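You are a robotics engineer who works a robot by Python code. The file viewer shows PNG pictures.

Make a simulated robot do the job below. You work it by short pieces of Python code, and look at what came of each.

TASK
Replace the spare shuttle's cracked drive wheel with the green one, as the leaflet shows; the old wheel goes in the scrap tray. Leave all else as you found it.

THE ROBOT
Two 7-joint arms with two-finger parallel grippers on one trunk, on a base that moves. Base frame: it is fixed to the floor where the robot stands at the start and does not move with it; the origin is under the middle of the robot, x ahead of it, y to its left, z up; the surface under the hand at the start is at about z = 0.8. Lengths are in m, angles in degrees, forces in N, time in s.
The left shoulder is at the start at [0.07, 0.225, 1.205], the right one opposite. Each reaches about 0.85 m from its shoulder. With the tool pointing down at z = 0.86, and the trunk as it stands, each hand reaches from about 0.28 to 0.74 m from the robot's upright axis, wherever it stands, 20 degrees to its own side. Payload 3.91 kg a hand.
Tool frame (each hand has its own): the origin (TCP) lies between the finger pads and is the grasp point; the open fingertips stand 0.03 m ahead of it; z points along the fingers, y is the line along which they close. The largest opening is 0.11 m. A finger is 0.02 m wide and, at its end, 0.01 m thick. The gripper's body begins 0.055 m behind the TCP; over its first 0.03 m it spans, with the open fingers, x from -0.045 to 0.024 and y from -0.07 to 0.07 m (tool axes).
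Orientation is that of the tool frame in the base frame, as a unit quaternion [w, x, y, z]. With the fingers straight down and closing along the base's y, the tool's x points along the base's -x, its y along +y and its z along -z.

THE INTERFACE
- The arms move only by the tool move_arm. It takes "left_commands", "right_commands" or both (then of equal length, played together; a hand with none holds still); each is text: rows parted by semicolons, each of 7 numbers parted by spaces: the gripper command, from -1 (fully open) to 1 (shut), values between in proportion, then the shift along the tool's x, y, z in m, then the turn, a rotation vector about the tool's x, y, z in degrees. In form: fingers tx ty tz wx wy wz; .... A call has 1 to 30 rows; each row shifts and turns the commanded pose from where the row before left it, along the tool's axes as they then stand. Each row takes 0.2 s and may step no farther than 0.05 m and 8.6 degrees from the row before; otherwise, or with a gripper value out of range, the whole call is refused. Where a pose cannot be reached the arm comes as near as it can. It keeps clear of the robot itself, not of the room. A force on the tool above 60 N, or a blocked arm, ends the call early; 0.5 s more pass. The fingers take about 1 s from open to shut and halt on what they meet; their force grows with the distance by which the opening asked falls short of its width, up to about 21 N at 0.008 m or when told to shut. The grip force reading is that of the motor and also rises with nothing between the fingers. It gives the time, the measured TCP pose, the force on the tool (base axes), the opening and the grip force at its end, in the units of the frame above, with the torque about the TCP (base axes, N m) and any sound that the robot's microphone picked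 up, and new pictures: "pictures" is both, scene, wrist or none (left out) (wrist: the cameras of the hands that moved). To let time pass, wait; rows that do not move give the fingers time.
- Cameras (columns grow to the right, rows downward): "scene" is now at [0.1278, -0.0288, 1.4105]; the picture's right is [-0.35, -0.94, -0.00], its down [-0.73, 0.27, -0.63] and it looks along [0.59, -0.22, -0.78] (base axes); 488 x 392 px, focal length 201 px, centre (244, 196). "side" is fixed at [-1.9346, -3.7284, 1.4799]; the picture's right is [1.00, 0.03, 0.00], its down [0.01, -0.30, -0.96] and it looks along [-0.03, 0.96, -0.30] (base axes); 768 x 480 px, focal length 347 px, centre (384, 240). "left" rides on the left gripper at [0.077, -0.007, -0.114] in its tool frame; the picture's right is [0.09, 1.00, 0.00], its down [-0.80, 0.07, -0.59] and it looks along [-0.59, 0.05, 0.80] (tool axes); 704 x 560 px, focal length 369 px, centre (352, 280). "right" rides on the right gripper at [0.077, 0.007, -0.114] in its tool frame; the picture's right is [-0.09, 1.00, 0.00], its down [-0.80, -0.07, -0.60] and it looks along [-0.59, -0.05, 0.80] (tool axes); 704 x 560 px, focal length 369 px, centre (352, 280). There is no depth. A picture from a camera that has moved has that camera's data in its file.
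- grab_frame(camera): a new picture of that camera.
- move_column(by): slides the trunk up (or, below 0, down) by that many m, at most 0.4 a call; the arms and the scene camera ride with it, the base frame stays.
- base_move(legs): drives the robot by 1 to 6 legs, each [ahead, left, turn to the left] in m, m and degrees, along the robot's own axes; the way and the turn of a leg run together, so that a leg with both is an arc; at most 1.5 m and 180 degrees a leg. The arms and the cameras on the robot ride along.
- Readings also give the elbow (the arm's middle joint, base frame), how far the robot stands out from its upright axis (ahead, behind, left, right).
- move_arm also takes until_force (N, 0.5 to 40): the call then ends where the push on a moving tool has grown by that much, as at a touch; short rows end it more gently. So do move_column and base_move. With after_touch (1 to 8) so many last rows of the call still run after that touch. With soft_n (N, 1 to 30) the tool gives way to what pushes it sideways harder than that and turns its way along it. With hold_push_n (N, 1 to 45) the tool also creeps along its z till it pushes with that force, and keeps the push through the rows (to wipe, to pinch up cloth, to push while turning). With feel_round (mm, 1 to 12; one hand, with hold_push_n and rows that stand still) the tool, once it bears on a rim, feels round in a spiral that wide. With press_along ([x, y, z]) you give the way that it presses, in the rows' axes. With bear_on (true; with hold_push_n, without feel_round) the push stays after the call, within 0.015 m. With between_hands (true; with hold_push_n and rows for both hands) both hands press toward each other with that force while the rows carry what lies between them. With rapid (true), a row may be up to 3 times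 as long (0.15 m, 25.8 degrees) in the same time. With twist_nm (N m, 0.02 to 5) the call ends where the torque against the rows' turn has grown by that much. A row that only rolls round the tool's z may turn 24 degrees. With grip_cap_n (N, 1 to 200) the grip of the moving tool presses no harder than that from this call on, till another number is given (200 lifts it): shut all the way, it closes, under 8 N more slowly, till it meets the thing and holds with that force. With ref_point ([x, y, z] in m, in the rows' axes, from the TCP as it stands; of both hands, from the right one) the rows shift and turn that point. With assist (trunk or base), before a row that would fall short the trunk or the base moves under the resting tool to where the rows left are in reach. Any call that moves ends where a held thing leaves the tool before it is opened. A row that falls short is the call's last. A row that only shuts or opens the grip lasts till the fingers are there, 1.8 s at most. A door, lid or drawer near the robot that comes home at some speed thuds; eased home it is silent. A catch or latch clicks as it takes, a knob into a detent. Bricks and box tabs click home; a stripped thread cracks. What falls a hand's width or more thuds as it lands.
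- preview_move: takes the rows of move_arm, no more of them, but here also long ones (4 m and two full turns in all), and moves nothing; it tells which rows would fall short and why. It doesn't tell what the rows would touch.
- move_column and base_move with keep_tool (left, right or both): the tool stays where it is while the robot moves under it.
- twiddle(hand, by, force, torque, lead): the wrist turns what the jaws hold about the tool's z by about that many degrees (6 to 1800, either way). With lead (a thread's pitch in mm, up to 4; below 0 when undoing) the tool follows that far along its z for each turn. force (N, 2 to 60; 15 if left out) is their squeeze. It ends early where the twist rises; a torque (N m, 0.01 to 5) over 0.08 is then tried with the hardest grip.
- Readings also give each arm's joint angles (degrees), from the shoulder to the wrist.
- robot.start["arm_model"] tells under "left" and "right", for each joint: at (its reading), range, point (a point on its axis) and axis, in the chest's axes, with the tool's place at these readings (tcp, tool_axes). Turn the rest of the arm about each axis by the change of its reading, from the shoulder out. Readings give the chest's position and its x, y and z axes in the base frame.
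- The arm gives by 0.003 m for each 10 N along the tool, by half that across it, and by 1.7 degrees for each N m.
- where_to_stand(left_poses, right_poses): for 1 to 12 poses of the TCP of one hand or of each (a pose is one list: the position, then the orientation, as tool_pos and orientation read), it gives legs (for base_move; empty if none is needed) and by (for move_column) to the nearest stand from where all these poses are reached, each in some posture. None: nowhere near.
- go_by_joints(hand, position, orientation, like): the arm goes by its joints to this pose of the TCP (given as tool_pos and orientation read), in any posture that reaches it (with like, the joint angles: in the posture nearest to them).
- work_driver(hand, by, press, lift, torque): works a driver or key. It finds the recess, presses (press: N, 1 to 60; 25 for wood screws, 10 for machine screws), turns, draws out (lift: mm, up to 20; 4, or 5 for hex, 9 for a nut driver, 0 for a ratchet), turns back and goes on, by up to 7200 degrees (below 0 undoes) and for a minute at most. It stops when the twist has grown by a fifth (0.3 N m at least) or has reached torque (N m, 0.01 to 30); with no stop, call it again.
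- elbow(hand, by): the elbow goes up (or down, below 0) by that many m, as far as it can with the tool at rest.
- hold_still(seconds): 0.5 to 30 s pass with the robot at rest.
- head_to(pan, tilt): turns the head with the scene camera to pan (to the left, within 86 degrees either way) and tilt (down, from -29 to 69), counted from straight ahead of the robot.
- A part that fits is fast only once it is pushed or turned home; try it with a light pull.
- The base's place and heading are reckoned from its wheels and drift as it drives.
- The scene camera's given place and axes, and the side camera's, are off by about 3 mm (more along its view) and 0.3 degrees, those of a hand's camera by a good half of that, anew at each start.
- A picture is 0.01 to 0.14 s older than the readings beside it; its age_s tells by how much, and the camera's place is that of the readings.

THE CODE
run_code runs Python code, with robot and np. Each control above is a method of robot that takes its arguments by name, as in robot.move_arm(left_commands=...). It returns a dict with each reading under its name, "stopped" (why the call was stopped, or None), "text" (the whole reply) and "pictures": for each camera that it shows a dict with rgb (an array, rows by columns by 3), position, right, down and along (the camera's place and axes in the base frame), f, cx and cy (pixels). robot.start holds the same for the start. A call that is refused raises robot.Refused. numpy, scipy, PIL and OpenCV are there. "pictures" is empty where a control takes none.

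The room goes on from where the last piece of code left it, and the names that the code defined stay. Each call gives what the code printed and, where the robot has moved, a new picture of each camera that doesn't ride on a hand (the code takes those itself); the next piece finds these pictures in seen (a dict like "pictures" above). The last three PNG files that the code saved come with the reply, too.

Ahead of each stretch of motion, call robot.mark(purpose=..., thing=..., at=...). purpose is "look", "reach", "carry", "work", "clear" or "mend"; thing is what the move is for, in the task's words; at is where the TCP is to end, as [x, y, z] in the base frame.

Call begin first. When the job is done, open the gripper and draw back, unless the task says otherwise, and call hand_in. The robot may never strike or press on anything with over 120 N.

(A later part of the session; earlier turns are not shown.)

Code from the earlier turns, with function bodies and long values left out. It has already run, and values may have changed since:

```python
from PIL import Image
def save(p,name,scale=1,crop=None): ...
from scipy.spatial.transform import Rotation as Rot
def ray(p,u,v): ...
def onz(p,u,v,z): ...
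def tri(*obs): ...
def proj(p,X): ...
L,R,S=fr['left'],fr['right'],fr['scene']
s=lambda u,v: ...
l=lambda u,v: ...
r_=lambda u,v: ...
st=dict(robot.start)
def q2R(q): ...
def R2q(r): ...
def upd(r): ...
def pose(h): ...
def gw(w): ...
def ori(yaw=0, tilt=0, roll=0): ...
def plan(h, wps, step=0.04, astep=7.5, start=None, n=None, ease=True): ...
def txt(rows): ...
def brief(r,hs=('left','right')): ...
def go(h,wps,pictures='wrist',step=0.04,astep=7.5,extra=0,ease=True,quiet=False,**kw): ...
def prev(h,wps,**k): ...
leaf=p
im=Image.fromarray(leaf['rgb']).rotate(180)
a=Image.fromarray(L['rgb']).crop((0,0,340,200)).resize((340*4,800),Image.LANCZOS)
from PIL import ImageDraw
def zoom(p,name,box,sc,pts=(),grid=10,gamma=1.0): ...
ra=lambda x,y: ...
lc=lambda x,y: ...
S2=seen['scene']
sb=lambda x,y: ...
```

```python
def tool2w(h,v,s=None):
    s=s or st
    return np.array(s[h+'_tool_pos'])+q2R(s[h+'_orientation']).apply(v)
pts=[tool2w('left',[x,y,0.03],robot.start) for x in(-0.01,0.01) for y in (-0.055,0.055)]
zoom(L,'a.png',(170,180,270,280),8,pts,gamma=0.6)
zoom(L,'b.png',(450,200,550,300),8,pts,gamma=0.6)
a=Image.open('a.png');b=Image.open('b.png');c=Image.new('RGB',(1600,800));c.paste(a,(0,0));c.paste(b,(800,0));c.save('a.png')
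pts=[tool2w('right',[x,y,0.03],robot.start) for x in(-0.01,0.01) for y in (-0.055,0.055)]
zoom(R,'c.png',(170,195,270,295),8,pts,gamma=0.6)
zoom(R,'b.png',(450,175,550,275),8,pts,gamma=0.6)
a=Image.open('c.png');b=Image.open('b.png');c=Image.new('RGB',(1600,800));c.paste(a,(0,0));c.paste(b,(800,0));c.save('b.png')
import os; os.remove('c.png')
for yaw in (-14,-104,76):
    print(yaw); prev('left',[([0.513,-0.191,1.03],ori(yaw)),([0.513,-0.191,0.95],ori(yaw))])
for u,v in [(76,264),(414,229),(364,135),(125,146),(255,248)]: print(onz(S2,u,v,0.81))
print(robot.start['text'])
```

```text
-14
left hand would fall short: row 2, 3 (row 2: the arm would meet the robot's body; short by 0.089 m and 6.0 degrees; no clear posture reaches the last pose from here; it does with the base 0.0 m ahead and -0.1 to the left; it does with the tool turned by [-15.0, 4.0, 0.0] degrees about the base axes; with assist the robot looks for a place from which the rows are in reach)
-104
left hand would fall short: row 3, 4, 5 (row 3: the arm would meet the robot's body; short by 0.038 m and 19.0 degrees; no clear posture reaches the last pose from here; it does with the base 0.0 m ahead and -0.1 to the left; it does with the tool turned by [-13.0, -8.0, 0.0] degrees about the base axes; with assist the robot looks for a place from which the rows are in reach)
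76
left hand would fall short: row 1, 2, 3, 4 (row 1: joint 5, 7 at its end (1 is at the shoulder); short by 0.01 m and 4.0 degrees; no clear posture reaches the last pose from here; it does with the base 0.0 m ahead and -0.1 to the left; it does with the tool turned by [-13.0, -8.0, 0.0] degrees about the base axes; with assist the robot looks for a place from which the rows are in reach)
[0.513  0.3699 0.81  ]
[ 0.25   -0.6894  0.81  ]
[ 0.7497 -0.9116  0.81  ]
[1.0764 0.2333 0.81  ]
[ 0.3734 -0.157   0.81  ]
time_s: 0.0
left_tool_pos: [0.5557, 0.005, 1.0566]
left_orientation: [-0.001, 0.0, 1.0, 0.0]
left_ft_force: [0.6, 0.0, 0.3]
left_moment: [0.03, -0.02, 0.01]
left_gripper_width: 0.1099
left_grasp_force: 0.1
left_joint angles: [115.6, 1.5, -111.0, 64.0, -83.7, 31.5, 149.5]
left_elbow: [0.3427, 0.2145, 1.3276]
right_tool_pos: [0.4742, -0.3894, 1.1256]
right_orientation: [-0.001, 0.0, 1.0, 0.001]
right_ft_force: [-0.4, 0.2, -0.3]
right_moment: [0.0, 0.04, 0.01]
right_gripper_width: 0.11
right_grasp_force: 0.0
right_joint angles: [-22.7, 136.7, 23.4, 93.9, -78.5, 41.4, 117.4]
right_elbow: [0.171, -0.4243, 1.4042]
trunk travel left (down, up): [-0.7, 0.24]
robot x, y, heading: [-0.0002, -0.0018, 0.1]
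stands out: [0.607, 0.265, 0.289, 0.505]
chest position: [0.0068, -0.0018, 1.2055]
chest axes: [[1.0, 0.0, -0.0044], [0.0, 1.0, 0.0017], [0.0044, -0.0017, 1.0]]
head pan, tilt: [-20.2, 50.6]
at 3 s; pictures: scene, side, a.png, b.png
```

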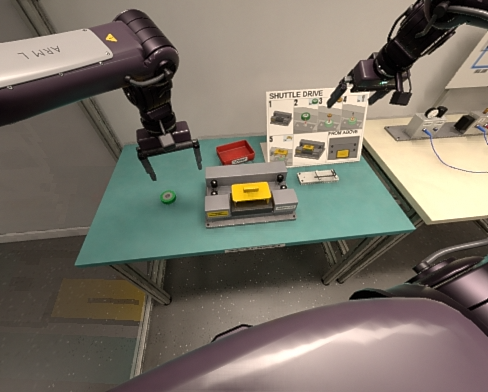

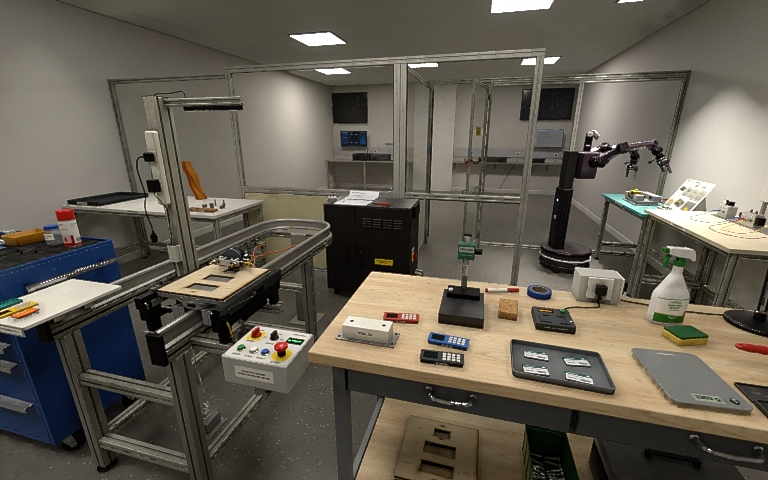

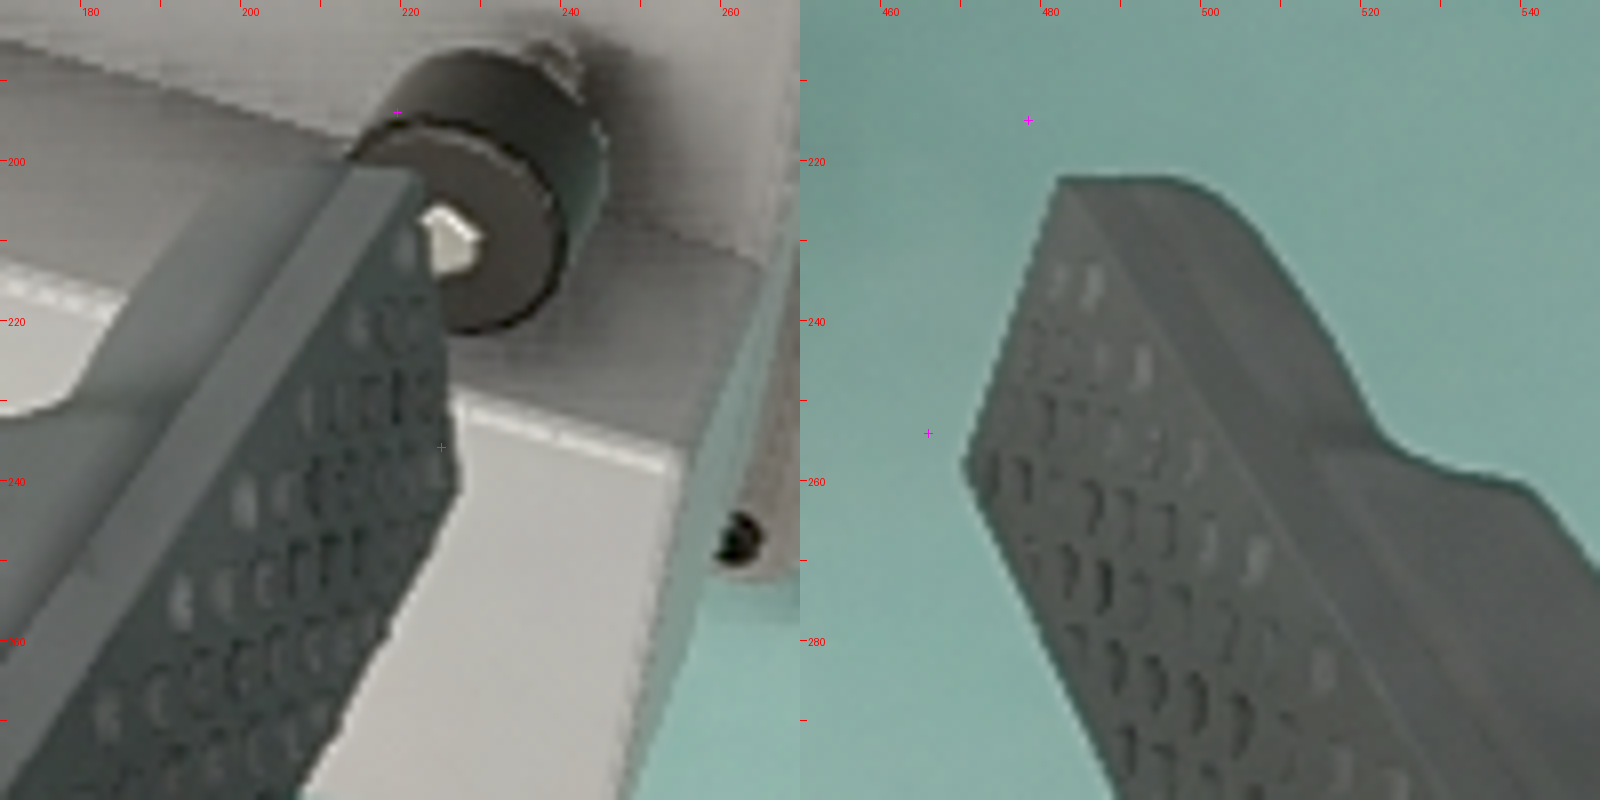

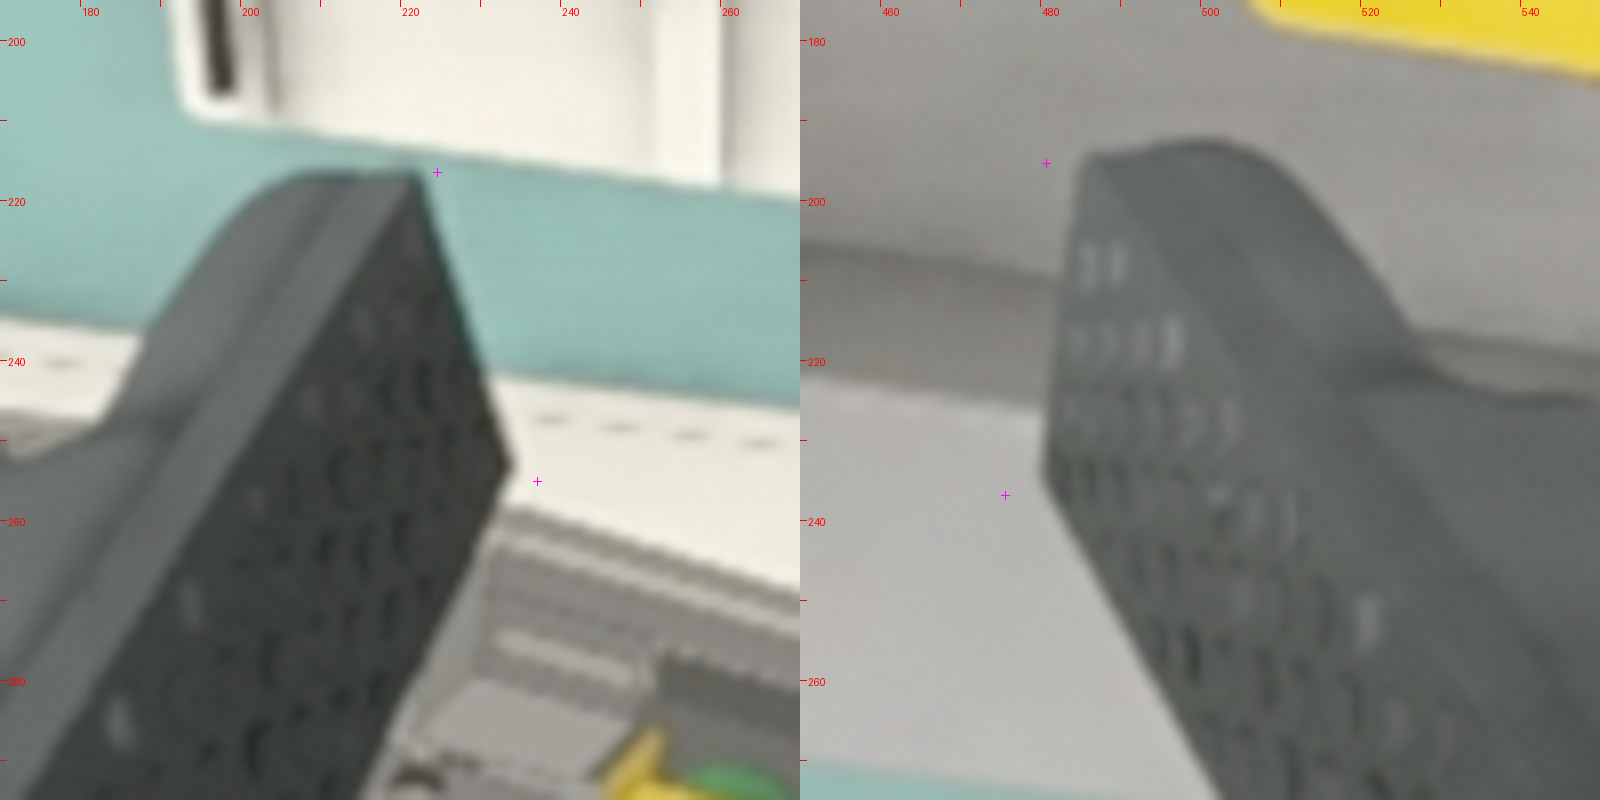

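```python
from scipy.optimize import least_squares
AM=robot.start['arm_model']
def fk(h,q):
    m=AM[h];Rr=np.eye(3);t=np.zeros(3);pts=[]
    for i in range(7):
        a=np.array(m['axis'][i]);a=a/np.linalg.norm(a);pt=np.array(m['point'][i])
        pts.append(Rr@pt+t)
        Ri=Rot.from_rotvec(a*np.radians(q[i]-m['at'][i])).as_matrix()
        t=Rr@(pt-Ri@pt)+t;Rr=Rr@Ri
    return Rr@np.array(m['tcp'])+t, Rr@np.array(m['tool_axes']).T, pts
def ik(h,p,Rt,q0=None,cz=1.2055,w=0.0005):
    # p,Rt in robot frame
    m=AM[h];lo,hi=np.array(m['range']).T;mid=(lo+hi)/2;hw=(hi-lo)/2
    pc=np.array(p)-[0.0068,0,cz]
    q0=np.array(q0 if q0 is not None else m['at'],float)
    def f(q):
        x,Rr,_=fk(h,q)
        return np.concatenate([(x-pc)*10,(Rot.from_matrix(Rr).inv()*Rt).as_rotvec()*2,w*30*((q-mid)/hw)**4])
    s=least_squares(f,np.clip(q0,lo+.1,hi-.1),bounds=(lo,hi),x_scale=50,max_nfev=60)
    e=np.linalg.norm(s.fun[:6]); return s.x,e,np.minimum(s.x-lo,hi-s.x).min(),fk(h,s.x)[2][3]+[0.0068,0,cz]
print(fk('right',st['right_joint angles'])[0]+st['chest position'],st['right_tool_pos'])
for cz in (1.2055,1.3055):
  for h in('left','right'):
    for p in ([0.5,0,0.98],[0.56,-0.06,0.98],[0.5,0,0.9],[0.5,0.05,0.98]):
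        for yaw in ((-45,) if h=='left' else (0,)):
            q,e,mg,el=ik(h,p,ori(yaw),cz=cz);print(cz,h,p,yaw,q.round(0),round(e,3),round(mg),el)
sh=[0.53,-0.195]
print(robot.where_to_stand(left_poses=[[*sh,1.05,*R2q(ori(-60))],[*sh,0.97,*R2q(ori(-60))],[0.67,0.074,0.85,*R2q(ori(-14))]],right_poses=[[*sh,0.9,*R2q(ori(-14))],[0.555,-0.53,0.86,*R2q(ori(76))],[0.83,-0.25,0.86,*R2q(ori(-14,15))]])['text'])
```

```text
[ 0.525  -0.4863  1.1688] [0.5276, -0.4891, 1.1615]
1.2055 left [0.5, 0, 0.98] -45 [ 116.    5. -120.   85.  -65.   29.  125.] 0.0 19 [0.3445 0.2345 1.3315]
1.2055 left [0.56, -0.06, 0.98] -45 [ 111.  -14. -125.   55.  -68.   40.  115.] 0.0 9 [0.3443 0.1411 1.2985]
1.2055 left [0.5, 0, 0.9] -45 [ 104.    5. -118.   81.  -65.   18.  122.] 0.0 19 [0.3654 0.2345 1.2688]
1.2055 left [0.5, 0.05, 0.98] -45 [ 118.   13. -121.   91.  -65.   27.  122.] 0.0 19 [0.3382 0.2776 1.3349]
1.2055 right [0.5, 0, 0.98] 0 [-66. 147.  67. 109. -57.  14. 168.] 0.823 0 [ 0.3132 -0.3707  1.307 ]
1.2055 right [0.56, -0.06, 0.98] 0 [-66. 147.  64.  98. -59.  16. 158.] 0.702 0 [ 0.3134 -0.3711  1.3059]
1.2055 right [0.5, 0, 0.9] 0 [-66. 147.  55. 111. -43.   8. 168.] 1.013 0 [ 0.3138 -0.3725  1.3031]
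1.2055 right [0.5, 0.05, 0.98] 0 [-66. 147.  68. 111. -51.  12. 172.] 1.122 0 [ 0.3132 -0.3707  1.3071]
1.3055 left [0.5, 0, 0.98] -45 [ 100.    5. -118.   80.  -65.   15.  121.] 0.0 19 [0.3686 0.2339 1.3518]
1.3055 left [0.56, -0.06, 0.98] -45 [  95.  -14. -121.   46.  -69.   26.  109.] 0.0 9 [0.3581 0.1372 1.3218]
1.3055 left [0.5, 0, 0.9] -45 [  86.    4. -114.   70.  -66.    5.  113.] 0.0 18 [0.3711 0.2284 1.28  ]
1.3055 left [0.5, 0.05, 0.98] -45 [ 101.   13. -118.   86.  -65.   13.  118.] 0.0 19 [0.3635 0.2784 1.3557]
1.3055 right [0.5, 0, 0.98] 0 [-66. 147.  52. 111. -40.   7. 168.] 1.082 0 [ 0.3138 -0.373   1.4022]
1.3055 right [0.56, -0.06, 0.98] 0 [-66. 147.  49. 102. -41.  11. 160.] 0.952 0 [ 0.3138 -0.3736  1.4012]
1.3055 right [0.5, 0, 0.9] 0 [-66. 147.  41. 113. -29.   3. 165.] 1.441 0 [ 0.3136 -0.3752  1.3992]
1.3055 right [0.5, 0.05, 0.98] 0 [-66. 147.  53. 113. -37.   6. 170.] 1.39 0 [ 0.3138 -0.3728  1.4026]
legs: [[0.225, -0.075, 0.0]]
by: -0.1
at 3 s; pictures: scene, side
```

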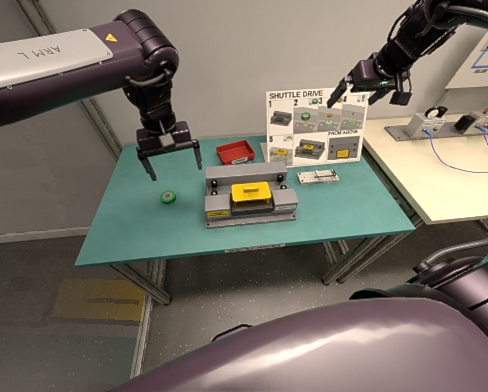

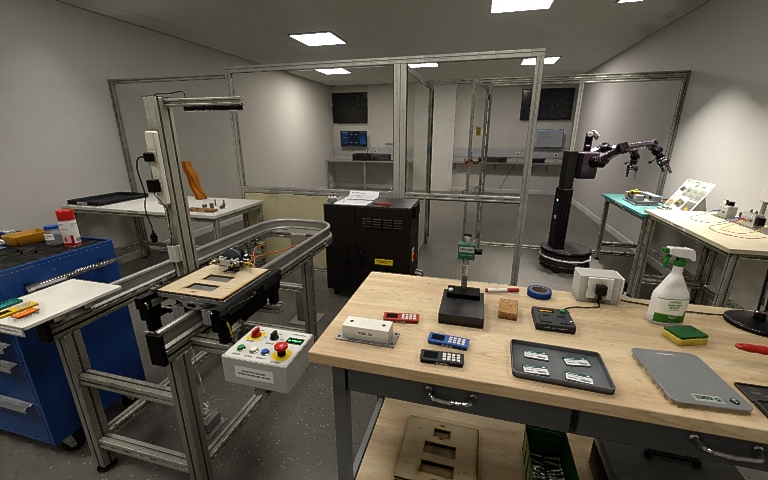

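```python
rng=np.random.default_rng(0)
def ikall(h,p,Rt,cz=1.2055,n=14):
    lo,hi=np.array(AM[h]['range']).T;out=[]
    for i in range(n):
        q,e,mg,el=ik(h,p,Rt,rng.uniform(lo,hi),cz)
        if e<0.02 and not any(np.abs(q-o[0]).max()<12 for o in out): out.append((q,e,mg,el))
    return out
for h,p,o in [('right',[0.5,0,0.92],ori(0)),('right',[0.5,0,0.92],ori(90)),('right',[0.565,-0.2,0.92],ori(0)),('right',[0.6,-0.32,0.87],ori(90)),('right',[0.6,-0.32,0.87],ori(-90))]:
    print(h,p,o.apply([1,0,0]))
    for q,e,mg,el in ikall(h,p,o): print('  ',q.round(0),round(e,3),round(mg),el)
print(st['chest position'],st['trunk travel left (down, up)'])
for yaw in (-14,76):
    print(yaw); prev('right',[([0.513,-0.191,1.06],ori(yaw)),([0.513,-0.191,0.95],ori(yaw)),([0.53,-0.195,0.89],ori(yaw))])
```

```text
right [0.5, 0, 0.92] [-1.  0.  0.]
   [ 103.    7. -113.   82.  -71.   16.  165.] 0.0 7 [ 0.3653 -0.242   1.2667]
   [ 124.   -7. -144.   89.  -31.   35. -172.] 0.0 0 [ 0.3251 -0.1749  1.3602]
right [0.5, 0, 0.92] [-0. -1.  0.]
   [ 108.    5. -120.   83.  -64.   21.   78.] 0.0 20 [ 0.3601 -0.2329  1.2895]
right [0.565, -0.2, 0.92] [-1.  0.  0.]
   [ 105.   29. -121.   79.  -70.   18.  139.] 0.0 14 [ 0.3346 -0.3537  1.2696]
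right [0.6, -0.32, 0.87] [-0. -1.  0.]
   [  96.   34. -120.   59.  -69.   18.   27.] 0.0 15 [ 0.3298 -0.3756  1.2235]
   [ 99. -11. 128.  62.  61.  25. 126.] 0.0 12 [ 0.3666 -0.1803  1.2437]
   [  34.    6.    9.   73.   -1. -107.  -99.] 0.0 8 [ 0.2562 -0.2562  0.9716]
right [0.6, -0.32, 0.87] [-0.  1.  0.]
   [  34.    7.    6.   72.    8. -107.   74.] 0.0 8 [ 0.2559 -0.2606  0.972 ]
   [ 98. -12. 126.  61.  63.  23. -52.] 0.0 11 [ 0.3669 -0.1782  1.239 ]
   [  99.   33. -127.   61.  -65.   22. -150.] 0.0 19 [ 0.3312 -0.3715  1.2347]
[0.0063, -0.0023, 1.2058] [-0.7, 0.24]
-14
right hand would fall short: row 4 (row 4: joint 1, 2 at its end (1 is at the shoulder); short by 0.048 m and 0.0 degrees; another posture of the arm reaches the last pose; with assist the robot looks for a place from which the rows are in reach)
76
right hand would fall short: row 6 (row 6: joint 1, 2 at its end (1 is at the shoulder); short by 0.048 m and 0.0 degrees; another posture of the arm reaches the last pose; with assist the robot looks for a place from which the rows are in reach)
at 3 s; pictures: scene, side
```

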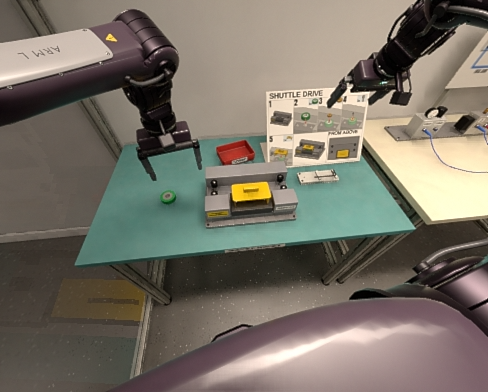

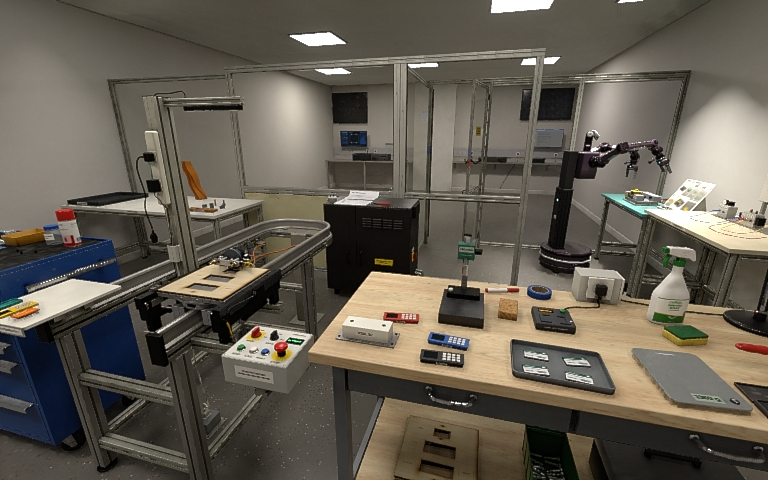

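```python
print('tray corners',[onz(leaf,704-x/2,560-y/2,0.84).round(3) for x,y in [(38,1062),(112,915),(352,858),(340,985)]])
print(tri((leaf,704-352/2,560-858/2),s(503,281)),tri((leaf,704-112/2,560-915/2),s(386,306)),tri((leaf,704-42/2,560-1062/2),s(415,365)))
print('leaflet top',tri((leaf,704-577/2,560-568/2),(S2,266.5+(577-372)/(1085-372)*104,90.0)))
ql=[110,5,-120,80,-65,20,80];qr=[105,20,-120,80,-65,20,80]
for cz in(1.2055,):
  for h,nm,p,o in [('left','cover',[0.465,0,0.95],ori(-90)),('left','above',[0.48,0,1.05],ori(-90)),('left','wheel',[0.48,0,0.90],ori(-90)),('left','tray0',[0.79,0.03,0.85],ori(-20)),('left','tray20',[0.79,0.03,0.85],ori(-20,20)),('left','tray30',[0.79,0.03,0.85],ori(-20,30)),('left','tray20hi',[0.76,0.03,0.97],ori(-20,20)),
     ('left','green',[0.553,0.295,0.845],ori(-45)),('right','screw',[0.48,0,0.99],ori(90)),('right','screwhi',[0.48,0,1.05],ori(90)),('right','key45',[0.588,-0.33,0.86],ori(90,45)),('right','key45b',[0.588,-0.33,0.86],ori(-90,-45)),
     ('right','hole a',[0.594,-0.243,0.89],ori(90,-45)),('right','hole a2',[0.594,-0.243,0.89],ori(180,-45)),('right','hole b',[0.594,-0.243,0.89],ori(0,45)),('right','hole b2',[0.594,-0.243,0.89],ori(-90,45)),('right','hole top',[0.594,-0.243,0.90],ori(90))]:
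    best=None
    for j7 in (-120,80):
        q0=list(ql if h=='left' else qr);q0[6]=j7
        x=ik(h,p,o,q0,cz)
        if best is None or x[1]<best[1]-1e-3: best=x
    q,e,mg,el=best;print(h,nm,q.round(0),round(e,3),round(mg),el)
```

```text
tray corners [array([ 0.771, -0.169,  0.84 ]), array([ 0.875, -0.164,  0.84 ]), array([ 0.877, -0.312,  0.84 ]), array([ 0.769, -0.32 ,  0.84 ])]
(array([ 0.874 , -0.3127,  0.8427]), [4.397882044814688e-05, 4.397882044825001e-05]) (array([ 0.8665, -0.1698,  0.8483]), [0.0010824287596898317, 0.001082428759689767]) (array([ 0.7677, -0.1735,  0.8427]), [2.310179978686905e-05, 2.3101799786812324e-05])
leaflet top (array([ 0.7997, -0.4883,  1.0692]), [0.004151558729457908, 0.004151558729457875])
left cover [ 114.    7. -119.   93.  -63.   23.   86.] 0.0 21 [0.3486 0.2457 1.3209]
left above [ 129.    5. -121.   91.  -63.   38.   84.] 0.0 21 [0.3118 0.238  1.3861]
left wheel [ 105.    6. -119.   87.  -64.   17.   81.] 0.0 20 [0.3634 0.2402 1.2767]
left tray0 [  83.  -14. -147.   13.  -38.   42.  131.] 0.896 0 [0.3565 0.1456 1.1546]
left tray20 [  80.  -14. -147.   10.  -30.   35.  134.] 0.414 0 [0.3532 0.1453 1.1392]
left tray30 [  78.  -13. -147.    9.  -25.   30.  136.] 0.195 0 [0.3511 0.1463 1.1297]
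left tray20hi [  94.  -15. -147.   15.  -43.   46.  131.] 0.093 0 [0.3589 0.1386 1.2089]
left green [  94.   41. -117.   75.  -67.    9.   81.] 0.0 17 [0.311  0.4087 1.2144]
right screw [ 120.    7. -120.   91.  -63.   29.   84.] 0.0 21 [ 0.3361 -0.2402  1.3477]
right screwhi [ 129.    6. -121.   91.  -63.   38.   84.] 0.0 21 [ 0.3114 -0.2376  1.3867]
right key45 [  83.   40. -118.   39.  -55.   66.   13.] 0.0 29 [ 0.3109 -0.4011  1.1706]
right key45b [  89.   43. -131.   49.  -31.   67. -146.] 0.0 16 [ 0.2994 -0.4183  1.1909]
right hole a [  96.   -5. -147.   50.  -84.   14.   50.] 0.063 0 [ 0.3691 -0.1843  1.2227]
right hole a2 [ 67.  60. -86. 105. -34. -40. -68.] 0.0 39 [ 0.2245 -0.4738  1.1429]
right hole b [ 55.  60. -72. 105. -36. -42. 106.] 0.0 39 [ 0.2136 -0.4724  1.1172]
right hole b2 [  96.   -5. -147.   50.  -84.   14. -130.] 0.064 0 [ 0.3691 -0.1842  1.2226]
right hole top [ 102.   29. -123.   68.  -68.   20.   40.] 0.0 16 [ 0.3392 -0.3516  1.2521]
at 3 s; pictures: none, as the robot has not moved
```

```python
for dx,dy,cz in((0.13,-0.08,1.2055),(0.15,-0.09,1.2055),(0.13,-0.08,1.14)):
  print('---',dx,dy,cz)
  for h,nm,p,o in [('left','cover',[0.545,-0.06,0.95],ori(-90)),('left','above',[0.56,-0.06,1.05],ori(-90)),('left','tray15',[0.835,-0.02,0.85],ori(-20,15)),('left','tray25',[0.835,-0.02,0.85],ori(-20,25)),('left','tray20hi',[0.8,-0.03,0.97],ori(-20,15)),
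     ('left','green',[0.633,0.234,0.845],ori(-45)),('right','screw',[0.56,-0.06,0.99],ori(90)),('right','screwhi',[0.56,-0.06,1.05],ori(90)),('right','key45b',[0.668,-0.39,0.86],ori(-90,-45)),('right','hole b',[0.674,-0.303,0.89],ori(0,45))]:
    best=None
    for j7 in (-120,80):
        q0=list(ql if h=='left' else qr);q0[6]=j7
        x=ik(h,np.array(p)-[dx,dy,0],o,q0,cz)
        if best is None or x[1]<best[1]-1e-3: best=x
    q,e,mg,el=best;print(h,nm,q.round(0),round(e,3),round(mg),el)
zoom(seen['scene'],'a.png',(60,200,440,392),3.5,gamma=0.6,grid=20)
zoom(seen['side'],'b.png',(520,110,768,300),5,gamma=0.6,grid=20)
```

```text
--- 0.13 -0.08 1.2055
left cover [ 117.   13. -118.  107.  -62.   19.   93.] 0.0 22 [0.3405 0.2755 1.3309]
left above [ 132.   12. -118.  105.  -63.   35.   91.] 0.0 21 [0.2987 0.275  1.3967]
left tray15 [  85.   -9. -130.   21.  -52.   28.  117.] 0.001 14 [0.3636 0.1654 1.1688]
left tray25 [ 75.   9. -84.  41. -56. -16.  95.] 0.0 28 [0.3623 0.2527 1.1334]
left tray20hi [ 101.    5. -113.   51.  -66.   16.  120.] 0.0 18 [0.3676 0.2342 1.2576]
left green [  95.   51. -116.   89.  -68.    4.   82.] 0.0 16 [0.2739 0.4492 1.2153]
right screw [ 122.    6. -117.  100.  -62.   27.   93.] 0.0 22 [ 0.3309 -0.2374  1.3574]
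right screwhi [ 131.    7. -116.  100.  -62.   36.   93.] 0.0 22 [ 0.304  -0.2391  1.3961]
right key45b [  91.   55. -123.   68.  -40.   54. -152.] 0.0 20 [ 0.2587 -0.458   1.1985]
right hole b [ 56.  63. -76. 115. -36. -48. 112.] 0.0 29 [ 0.1994 -0.4827  1.1256]
--- 0.15 -0.09 1.2055
left cover [ 117.   15. -118.  112.  -62.   17.   95.] 0.0 22 [0.3367 0.2877 1.3337]
left above [ 133.   15. -117.  110.  -63.   34.   93.] 0.0 21 [0.2928 0.2902 1.3992]
left tray15 [  82.    2. -101.   32.  -63.    2.  103.] 0.0 21 [0.3691 0.2168 1.1635]
left tray25 [ 74.  15. -84.  52. -57. -18.  99.] 0.0 27 [0.3567 0.2847 1.1294]
left tray20hi [ 103.   10. -112.   61.  -66.   13.  124.] 0.0 18 [0.3639 0.2631 1.2659]
left green [  95.   55. -116.   93.  -68.    2.   82.] 0.0 16 [0.2565 0.464  1.214 ]
right screw [ 122.    5. -115.  103.  -61.   27.   97.] 0.0 23 [ 0.3293 -0.2323  1.3605]
right screwhi [ 131.    6. -114.  103.  -61.   36.   97.] 0.0 23 [ 0.3017 -0.2359  1.3991]
right key45b [  89.   59. -119.   74.  -43.   50. -153.] 0.0 19 [ 0.2413 -0.4708  1.1963]
right hole b [ 36.  62. -56. 119. -37. -53. 105.] 0.0 25 [ 0.1736 -0.479   1.0863]
--- 0.13 -0.08 1.14
left cover [ 127.   13. -117.  108.  -62.   29.   94.] 0.0 22 [0.3124 0.2788 1.3124]
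left above [ 141.   12. -118.  102.  -64.   45.   88.] 0.0 20 [0.2658 0.2713 1.3653]
left tray15 [  92.   -5. -118.   27.  -63.   22.  110.] 0.0 18 [0.369  0.1828 1.1414]
left tray25 [ 86.  11. -93.  48. -61.  -8. 106.] 0.0 23 [0.3691 0.2642 1.1179]
left tray20hi [ 110.    3. -118.   51.  -67.   25.  122.] 0.0 17 [0.3565 0.2265 1.2361]
left green [ 109.   51. -124.   93.  -71.   11.   86.] 0.0 13 [0.265  0.4504 1.1958]
right screw [ 131.    7. -116.  100.  -62.   37.   93.] 0.0 22 [ 0.3013 -0.2391  1.3338]
right screwhi [ 140.    6. -116.   97.  -63.   47.   91.] 0.0 21 [ 0.2713 -0.2365  1.3649]
right key45b [ 100.   58. -122.   73.  -50.   54. -153.] 0.0 19 [ 0.2437 -0.4685  1.1608]
right hole b [ 60.  63. -67. 119. -56. -46. 124.] 0.0 25 [ 0.2066 -0.4828  1.073 ]
at 3 s; pictures: a.png, b.png
```

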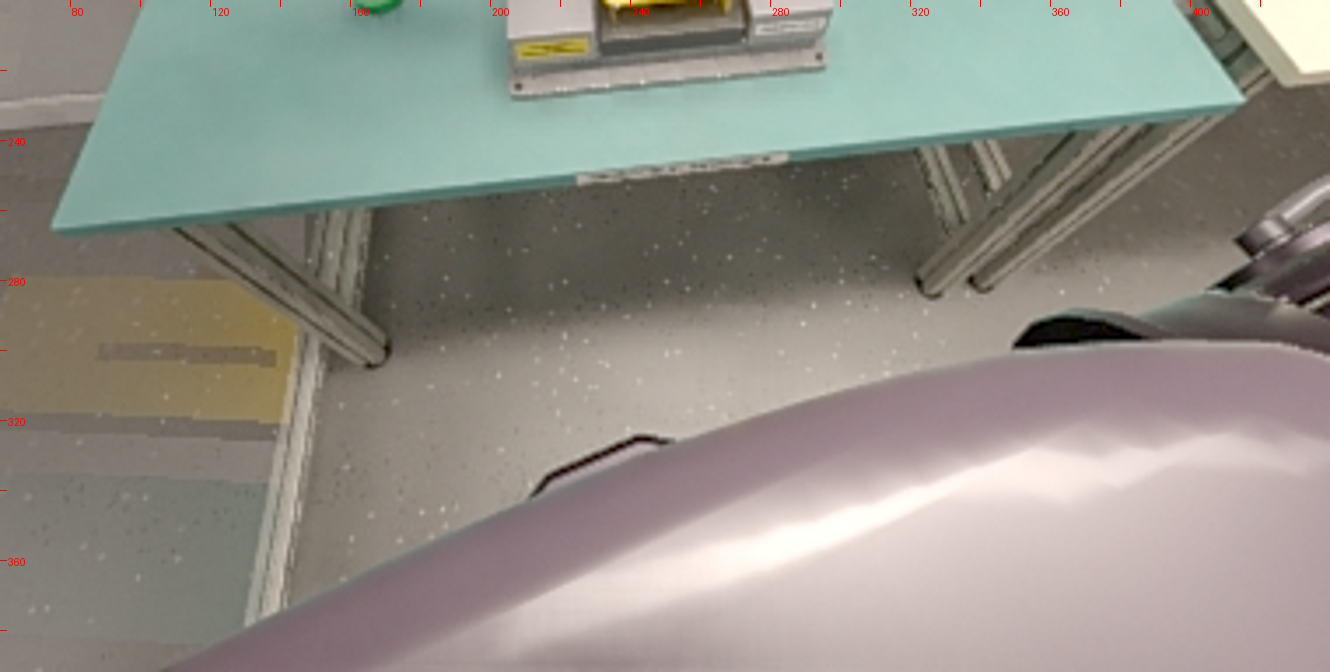

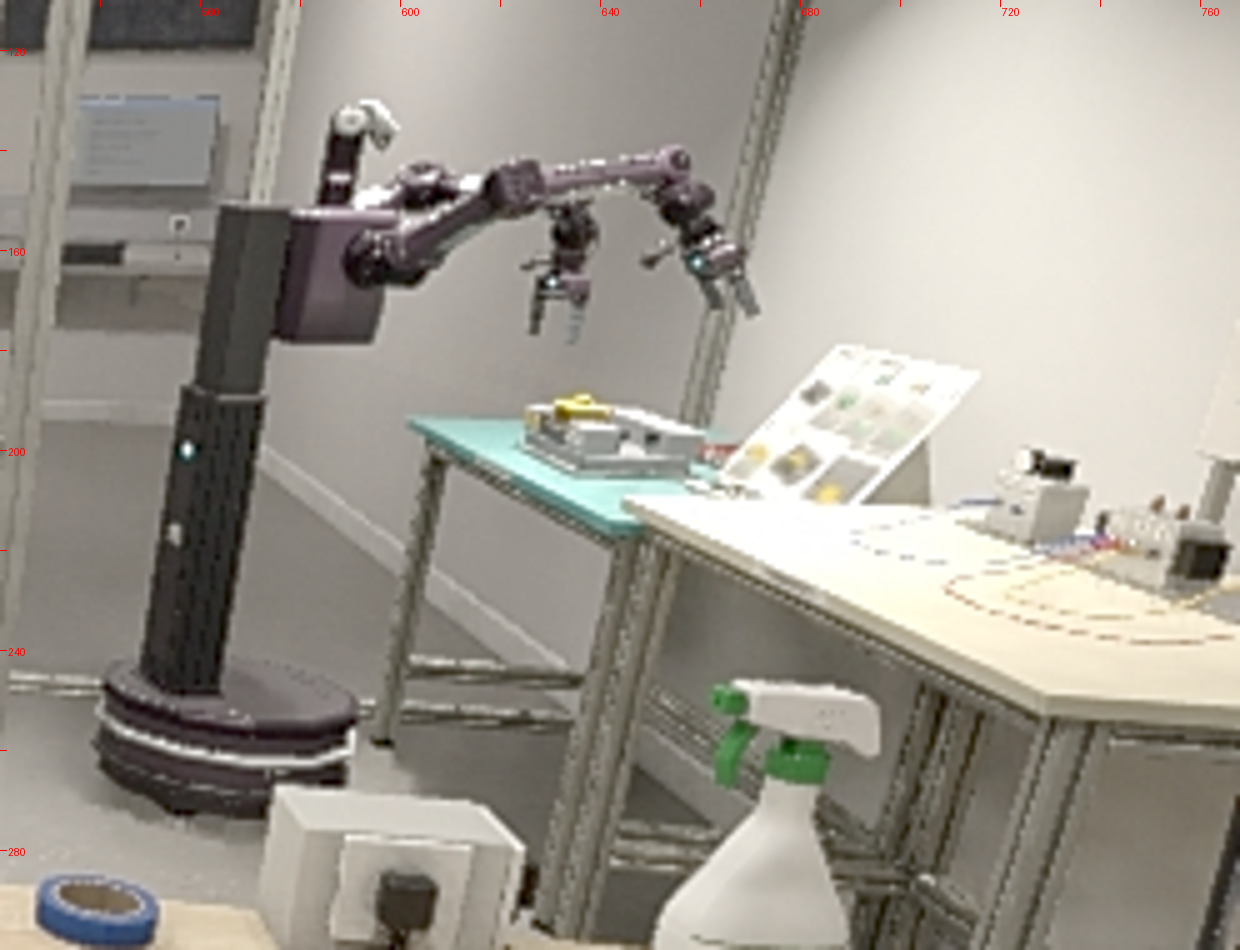

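```python
robot.mark(purpose='reach',thing='shuttle cover',at=[0.513,-0.191,0.95])
r=upd(robot.base_move(legs=[[0.120,-0.090,-14.0]]));brief(r);print(st['robot x, y, heading'],st['chest position'])
def snap(c):
    p=dict(robot.grab_frame(camera=c)['pictures'][c])
    if c in('left','right'): p['tp']=np.array(st[c+'_tool_pos']);p['tq']=list(st[c+'_orientation']);p['cam']=c
    return p
L1=snap('left');R1=snap('right')
save(L1,'a.png',1.5);save(R1,'b.png',1.5)
```

```text
t 4.4 stopped: None
left pos [0.6496, -0.2366, 1.0556] z [-0.0015  0.0042 -1.    ] y [0.2481 0.9687 0.0037] F [-0.4, 0.2, 0.1] M [0.01, 0.0, 0.02] w 0.1099 g 0.0 J [115.5, 1.3, -111.2, 63.6, -83.7, 31.6, 149.2]
right pos [0.5009, -0.7077, 1.1594] z [ 0.4752 -0.2317 -0.8488] y [0.4428 0.8966 0.0032] F [-0.1, 0.5, 0.0] M [0.01, -0.04, 0.01] w 0.11 g 0.1 J [-4.5, 118.6, 13.6, 97.0, -64.1, 13.7, 123.9]
[0.1111, -0.1011, -13.9] [0.1127, -0.1085, 1.2053]
at 4 s; pictures: scene, side, a.png, b.png
```

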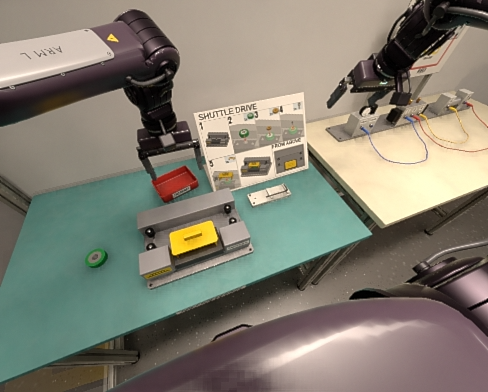

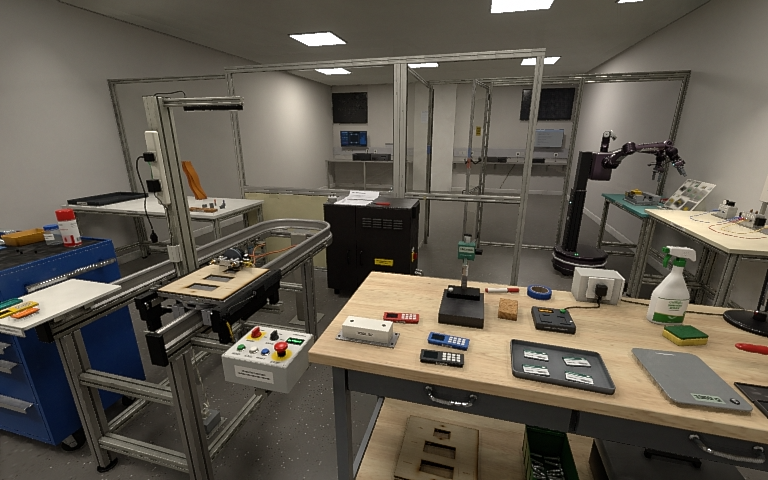

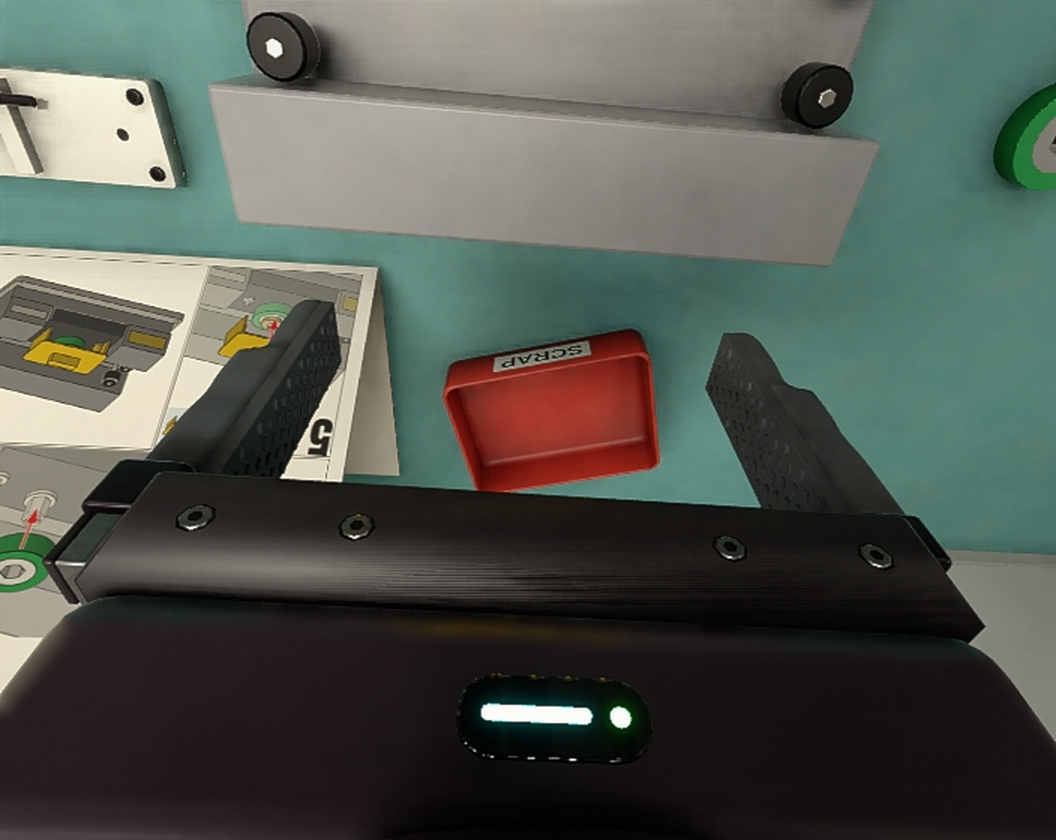

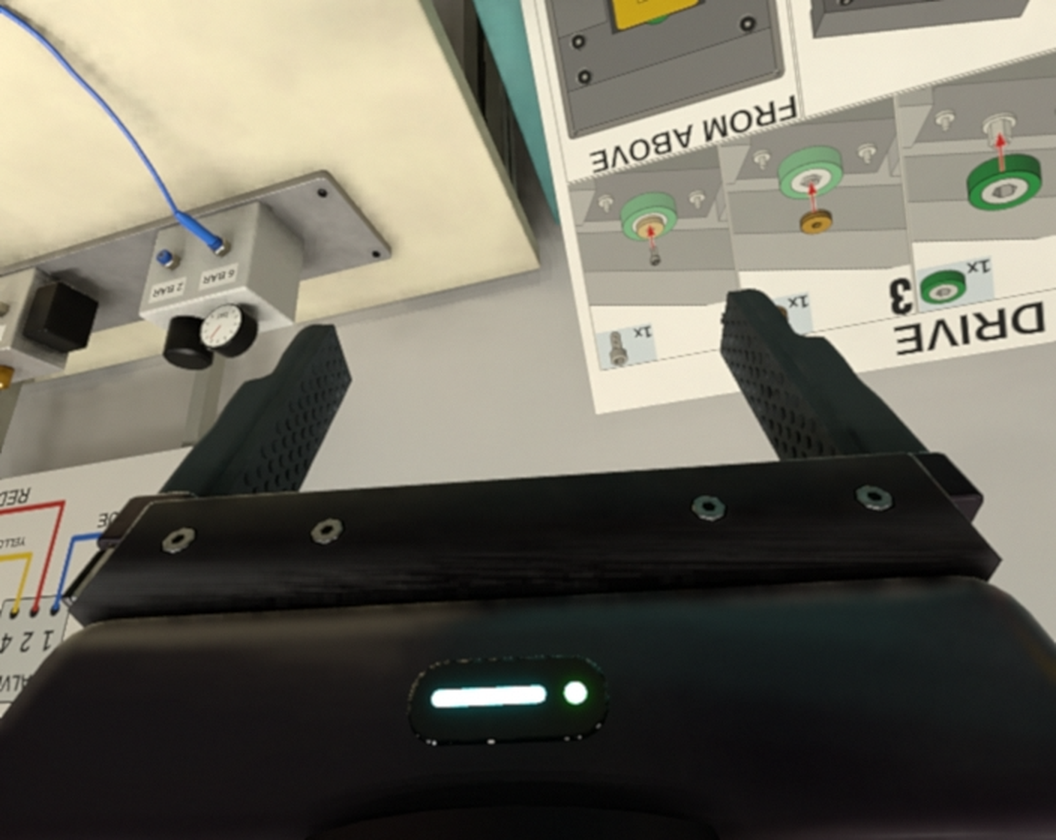

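```python
YW=-14.0
robot.mark(purpose='reach',thing='shuttle cover',at=[0.513,-0.191,0.95])
w=[([0.513,-0.191,1.01],ori(YW-90),gw(0.05))]
prev('left',w+[([0.513,-0.191,0.95],None)])
r=go('left',w,pictures='none')
L2=snap('left');save(L2,'a.png',2)
```

```text
every row is in reach
t 8.3 stopped: None
left pos [0.5121, -0.1893, 1.011] z [ 0.0056 -0.0007 -1.    ] y [ 0.9704 -0.2414  0.0056] F [0.0, -0.3, 0.0] M [-0.01, 0.02, 0.02] w 0.05 g 0.0 J [129.3, 12.5, -118.6, 109.9, -59.2, 29.2, 96.0]
  > left joints allow a turn about the tool's z of: [290.0, -80.0]
at 8 s; pictures: scene, side, a.png
```

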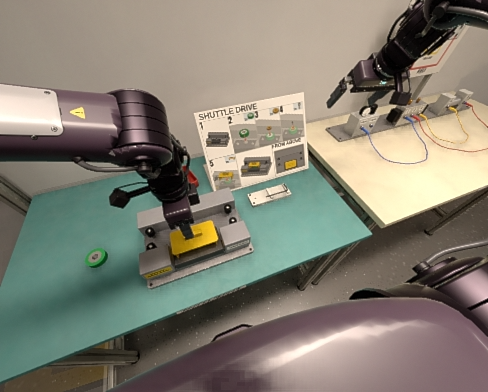

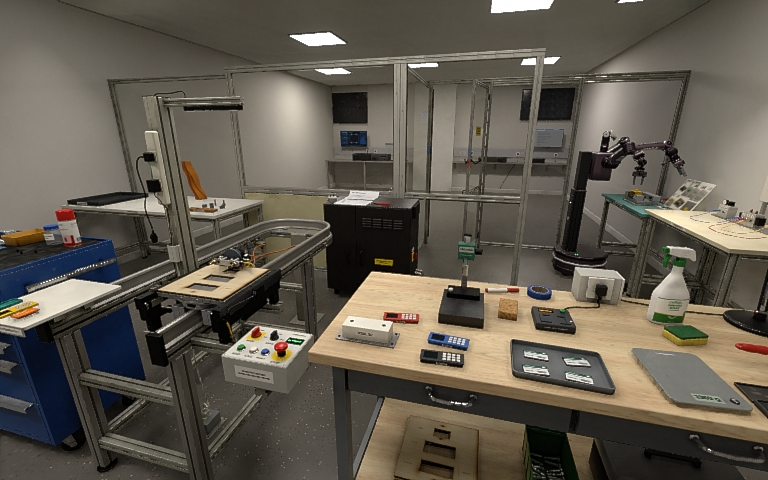

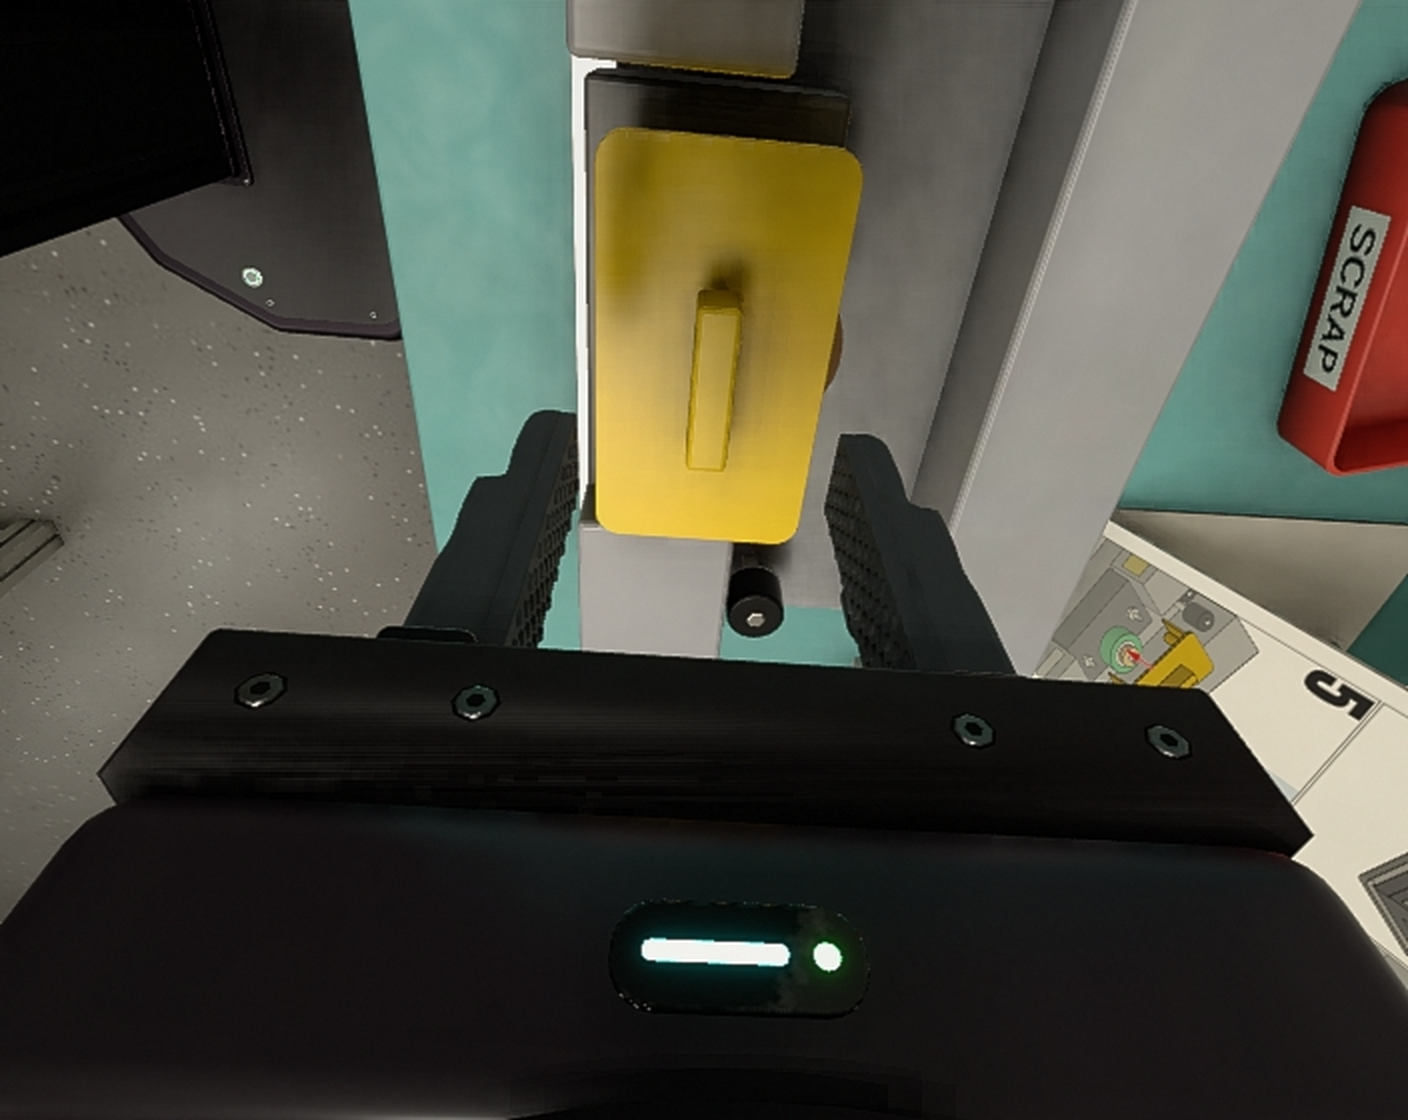

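```python
def tiles(items,name,half=20,sc=8,cols=4,gamma=0.7,pts=()):
    ims=[]
    for p,u,v in items:
        u,v=int(round(u)),int(round(v))
        zoom(p,'/tmp/t.png',(u-half,v-half,u+half,v+half),sc,pts=pts,grid=5,gamma=gamma); ims.append(Image.open('/tmp/t.png').copy())
    w=2*half*sc;rows=(len(ims)+cols-1)//cols
    c=Image.new('RGB',(w*cols,w*rows))
    for i,m in enumerate(ims): c.paste(m,((i%cols)*w,(i//cols)*w))
    c.save(name)
tiles([(L2,130,345),(L2,238,351),(L2,487,365),(L2,584,371),(R1,119,360),(R1,217,354),(R1,472,338),(R1,582,332),(L2,288,206),(L2,420,217),(L2,290,248),(L2,413,250)],'a.png',half=20,sc=9,gamma=0.5)
zoom(L2,'b.png',(280,50,450,330),4)
```

```text
at 8 s; pictures: t.png, a.png, b.png
```

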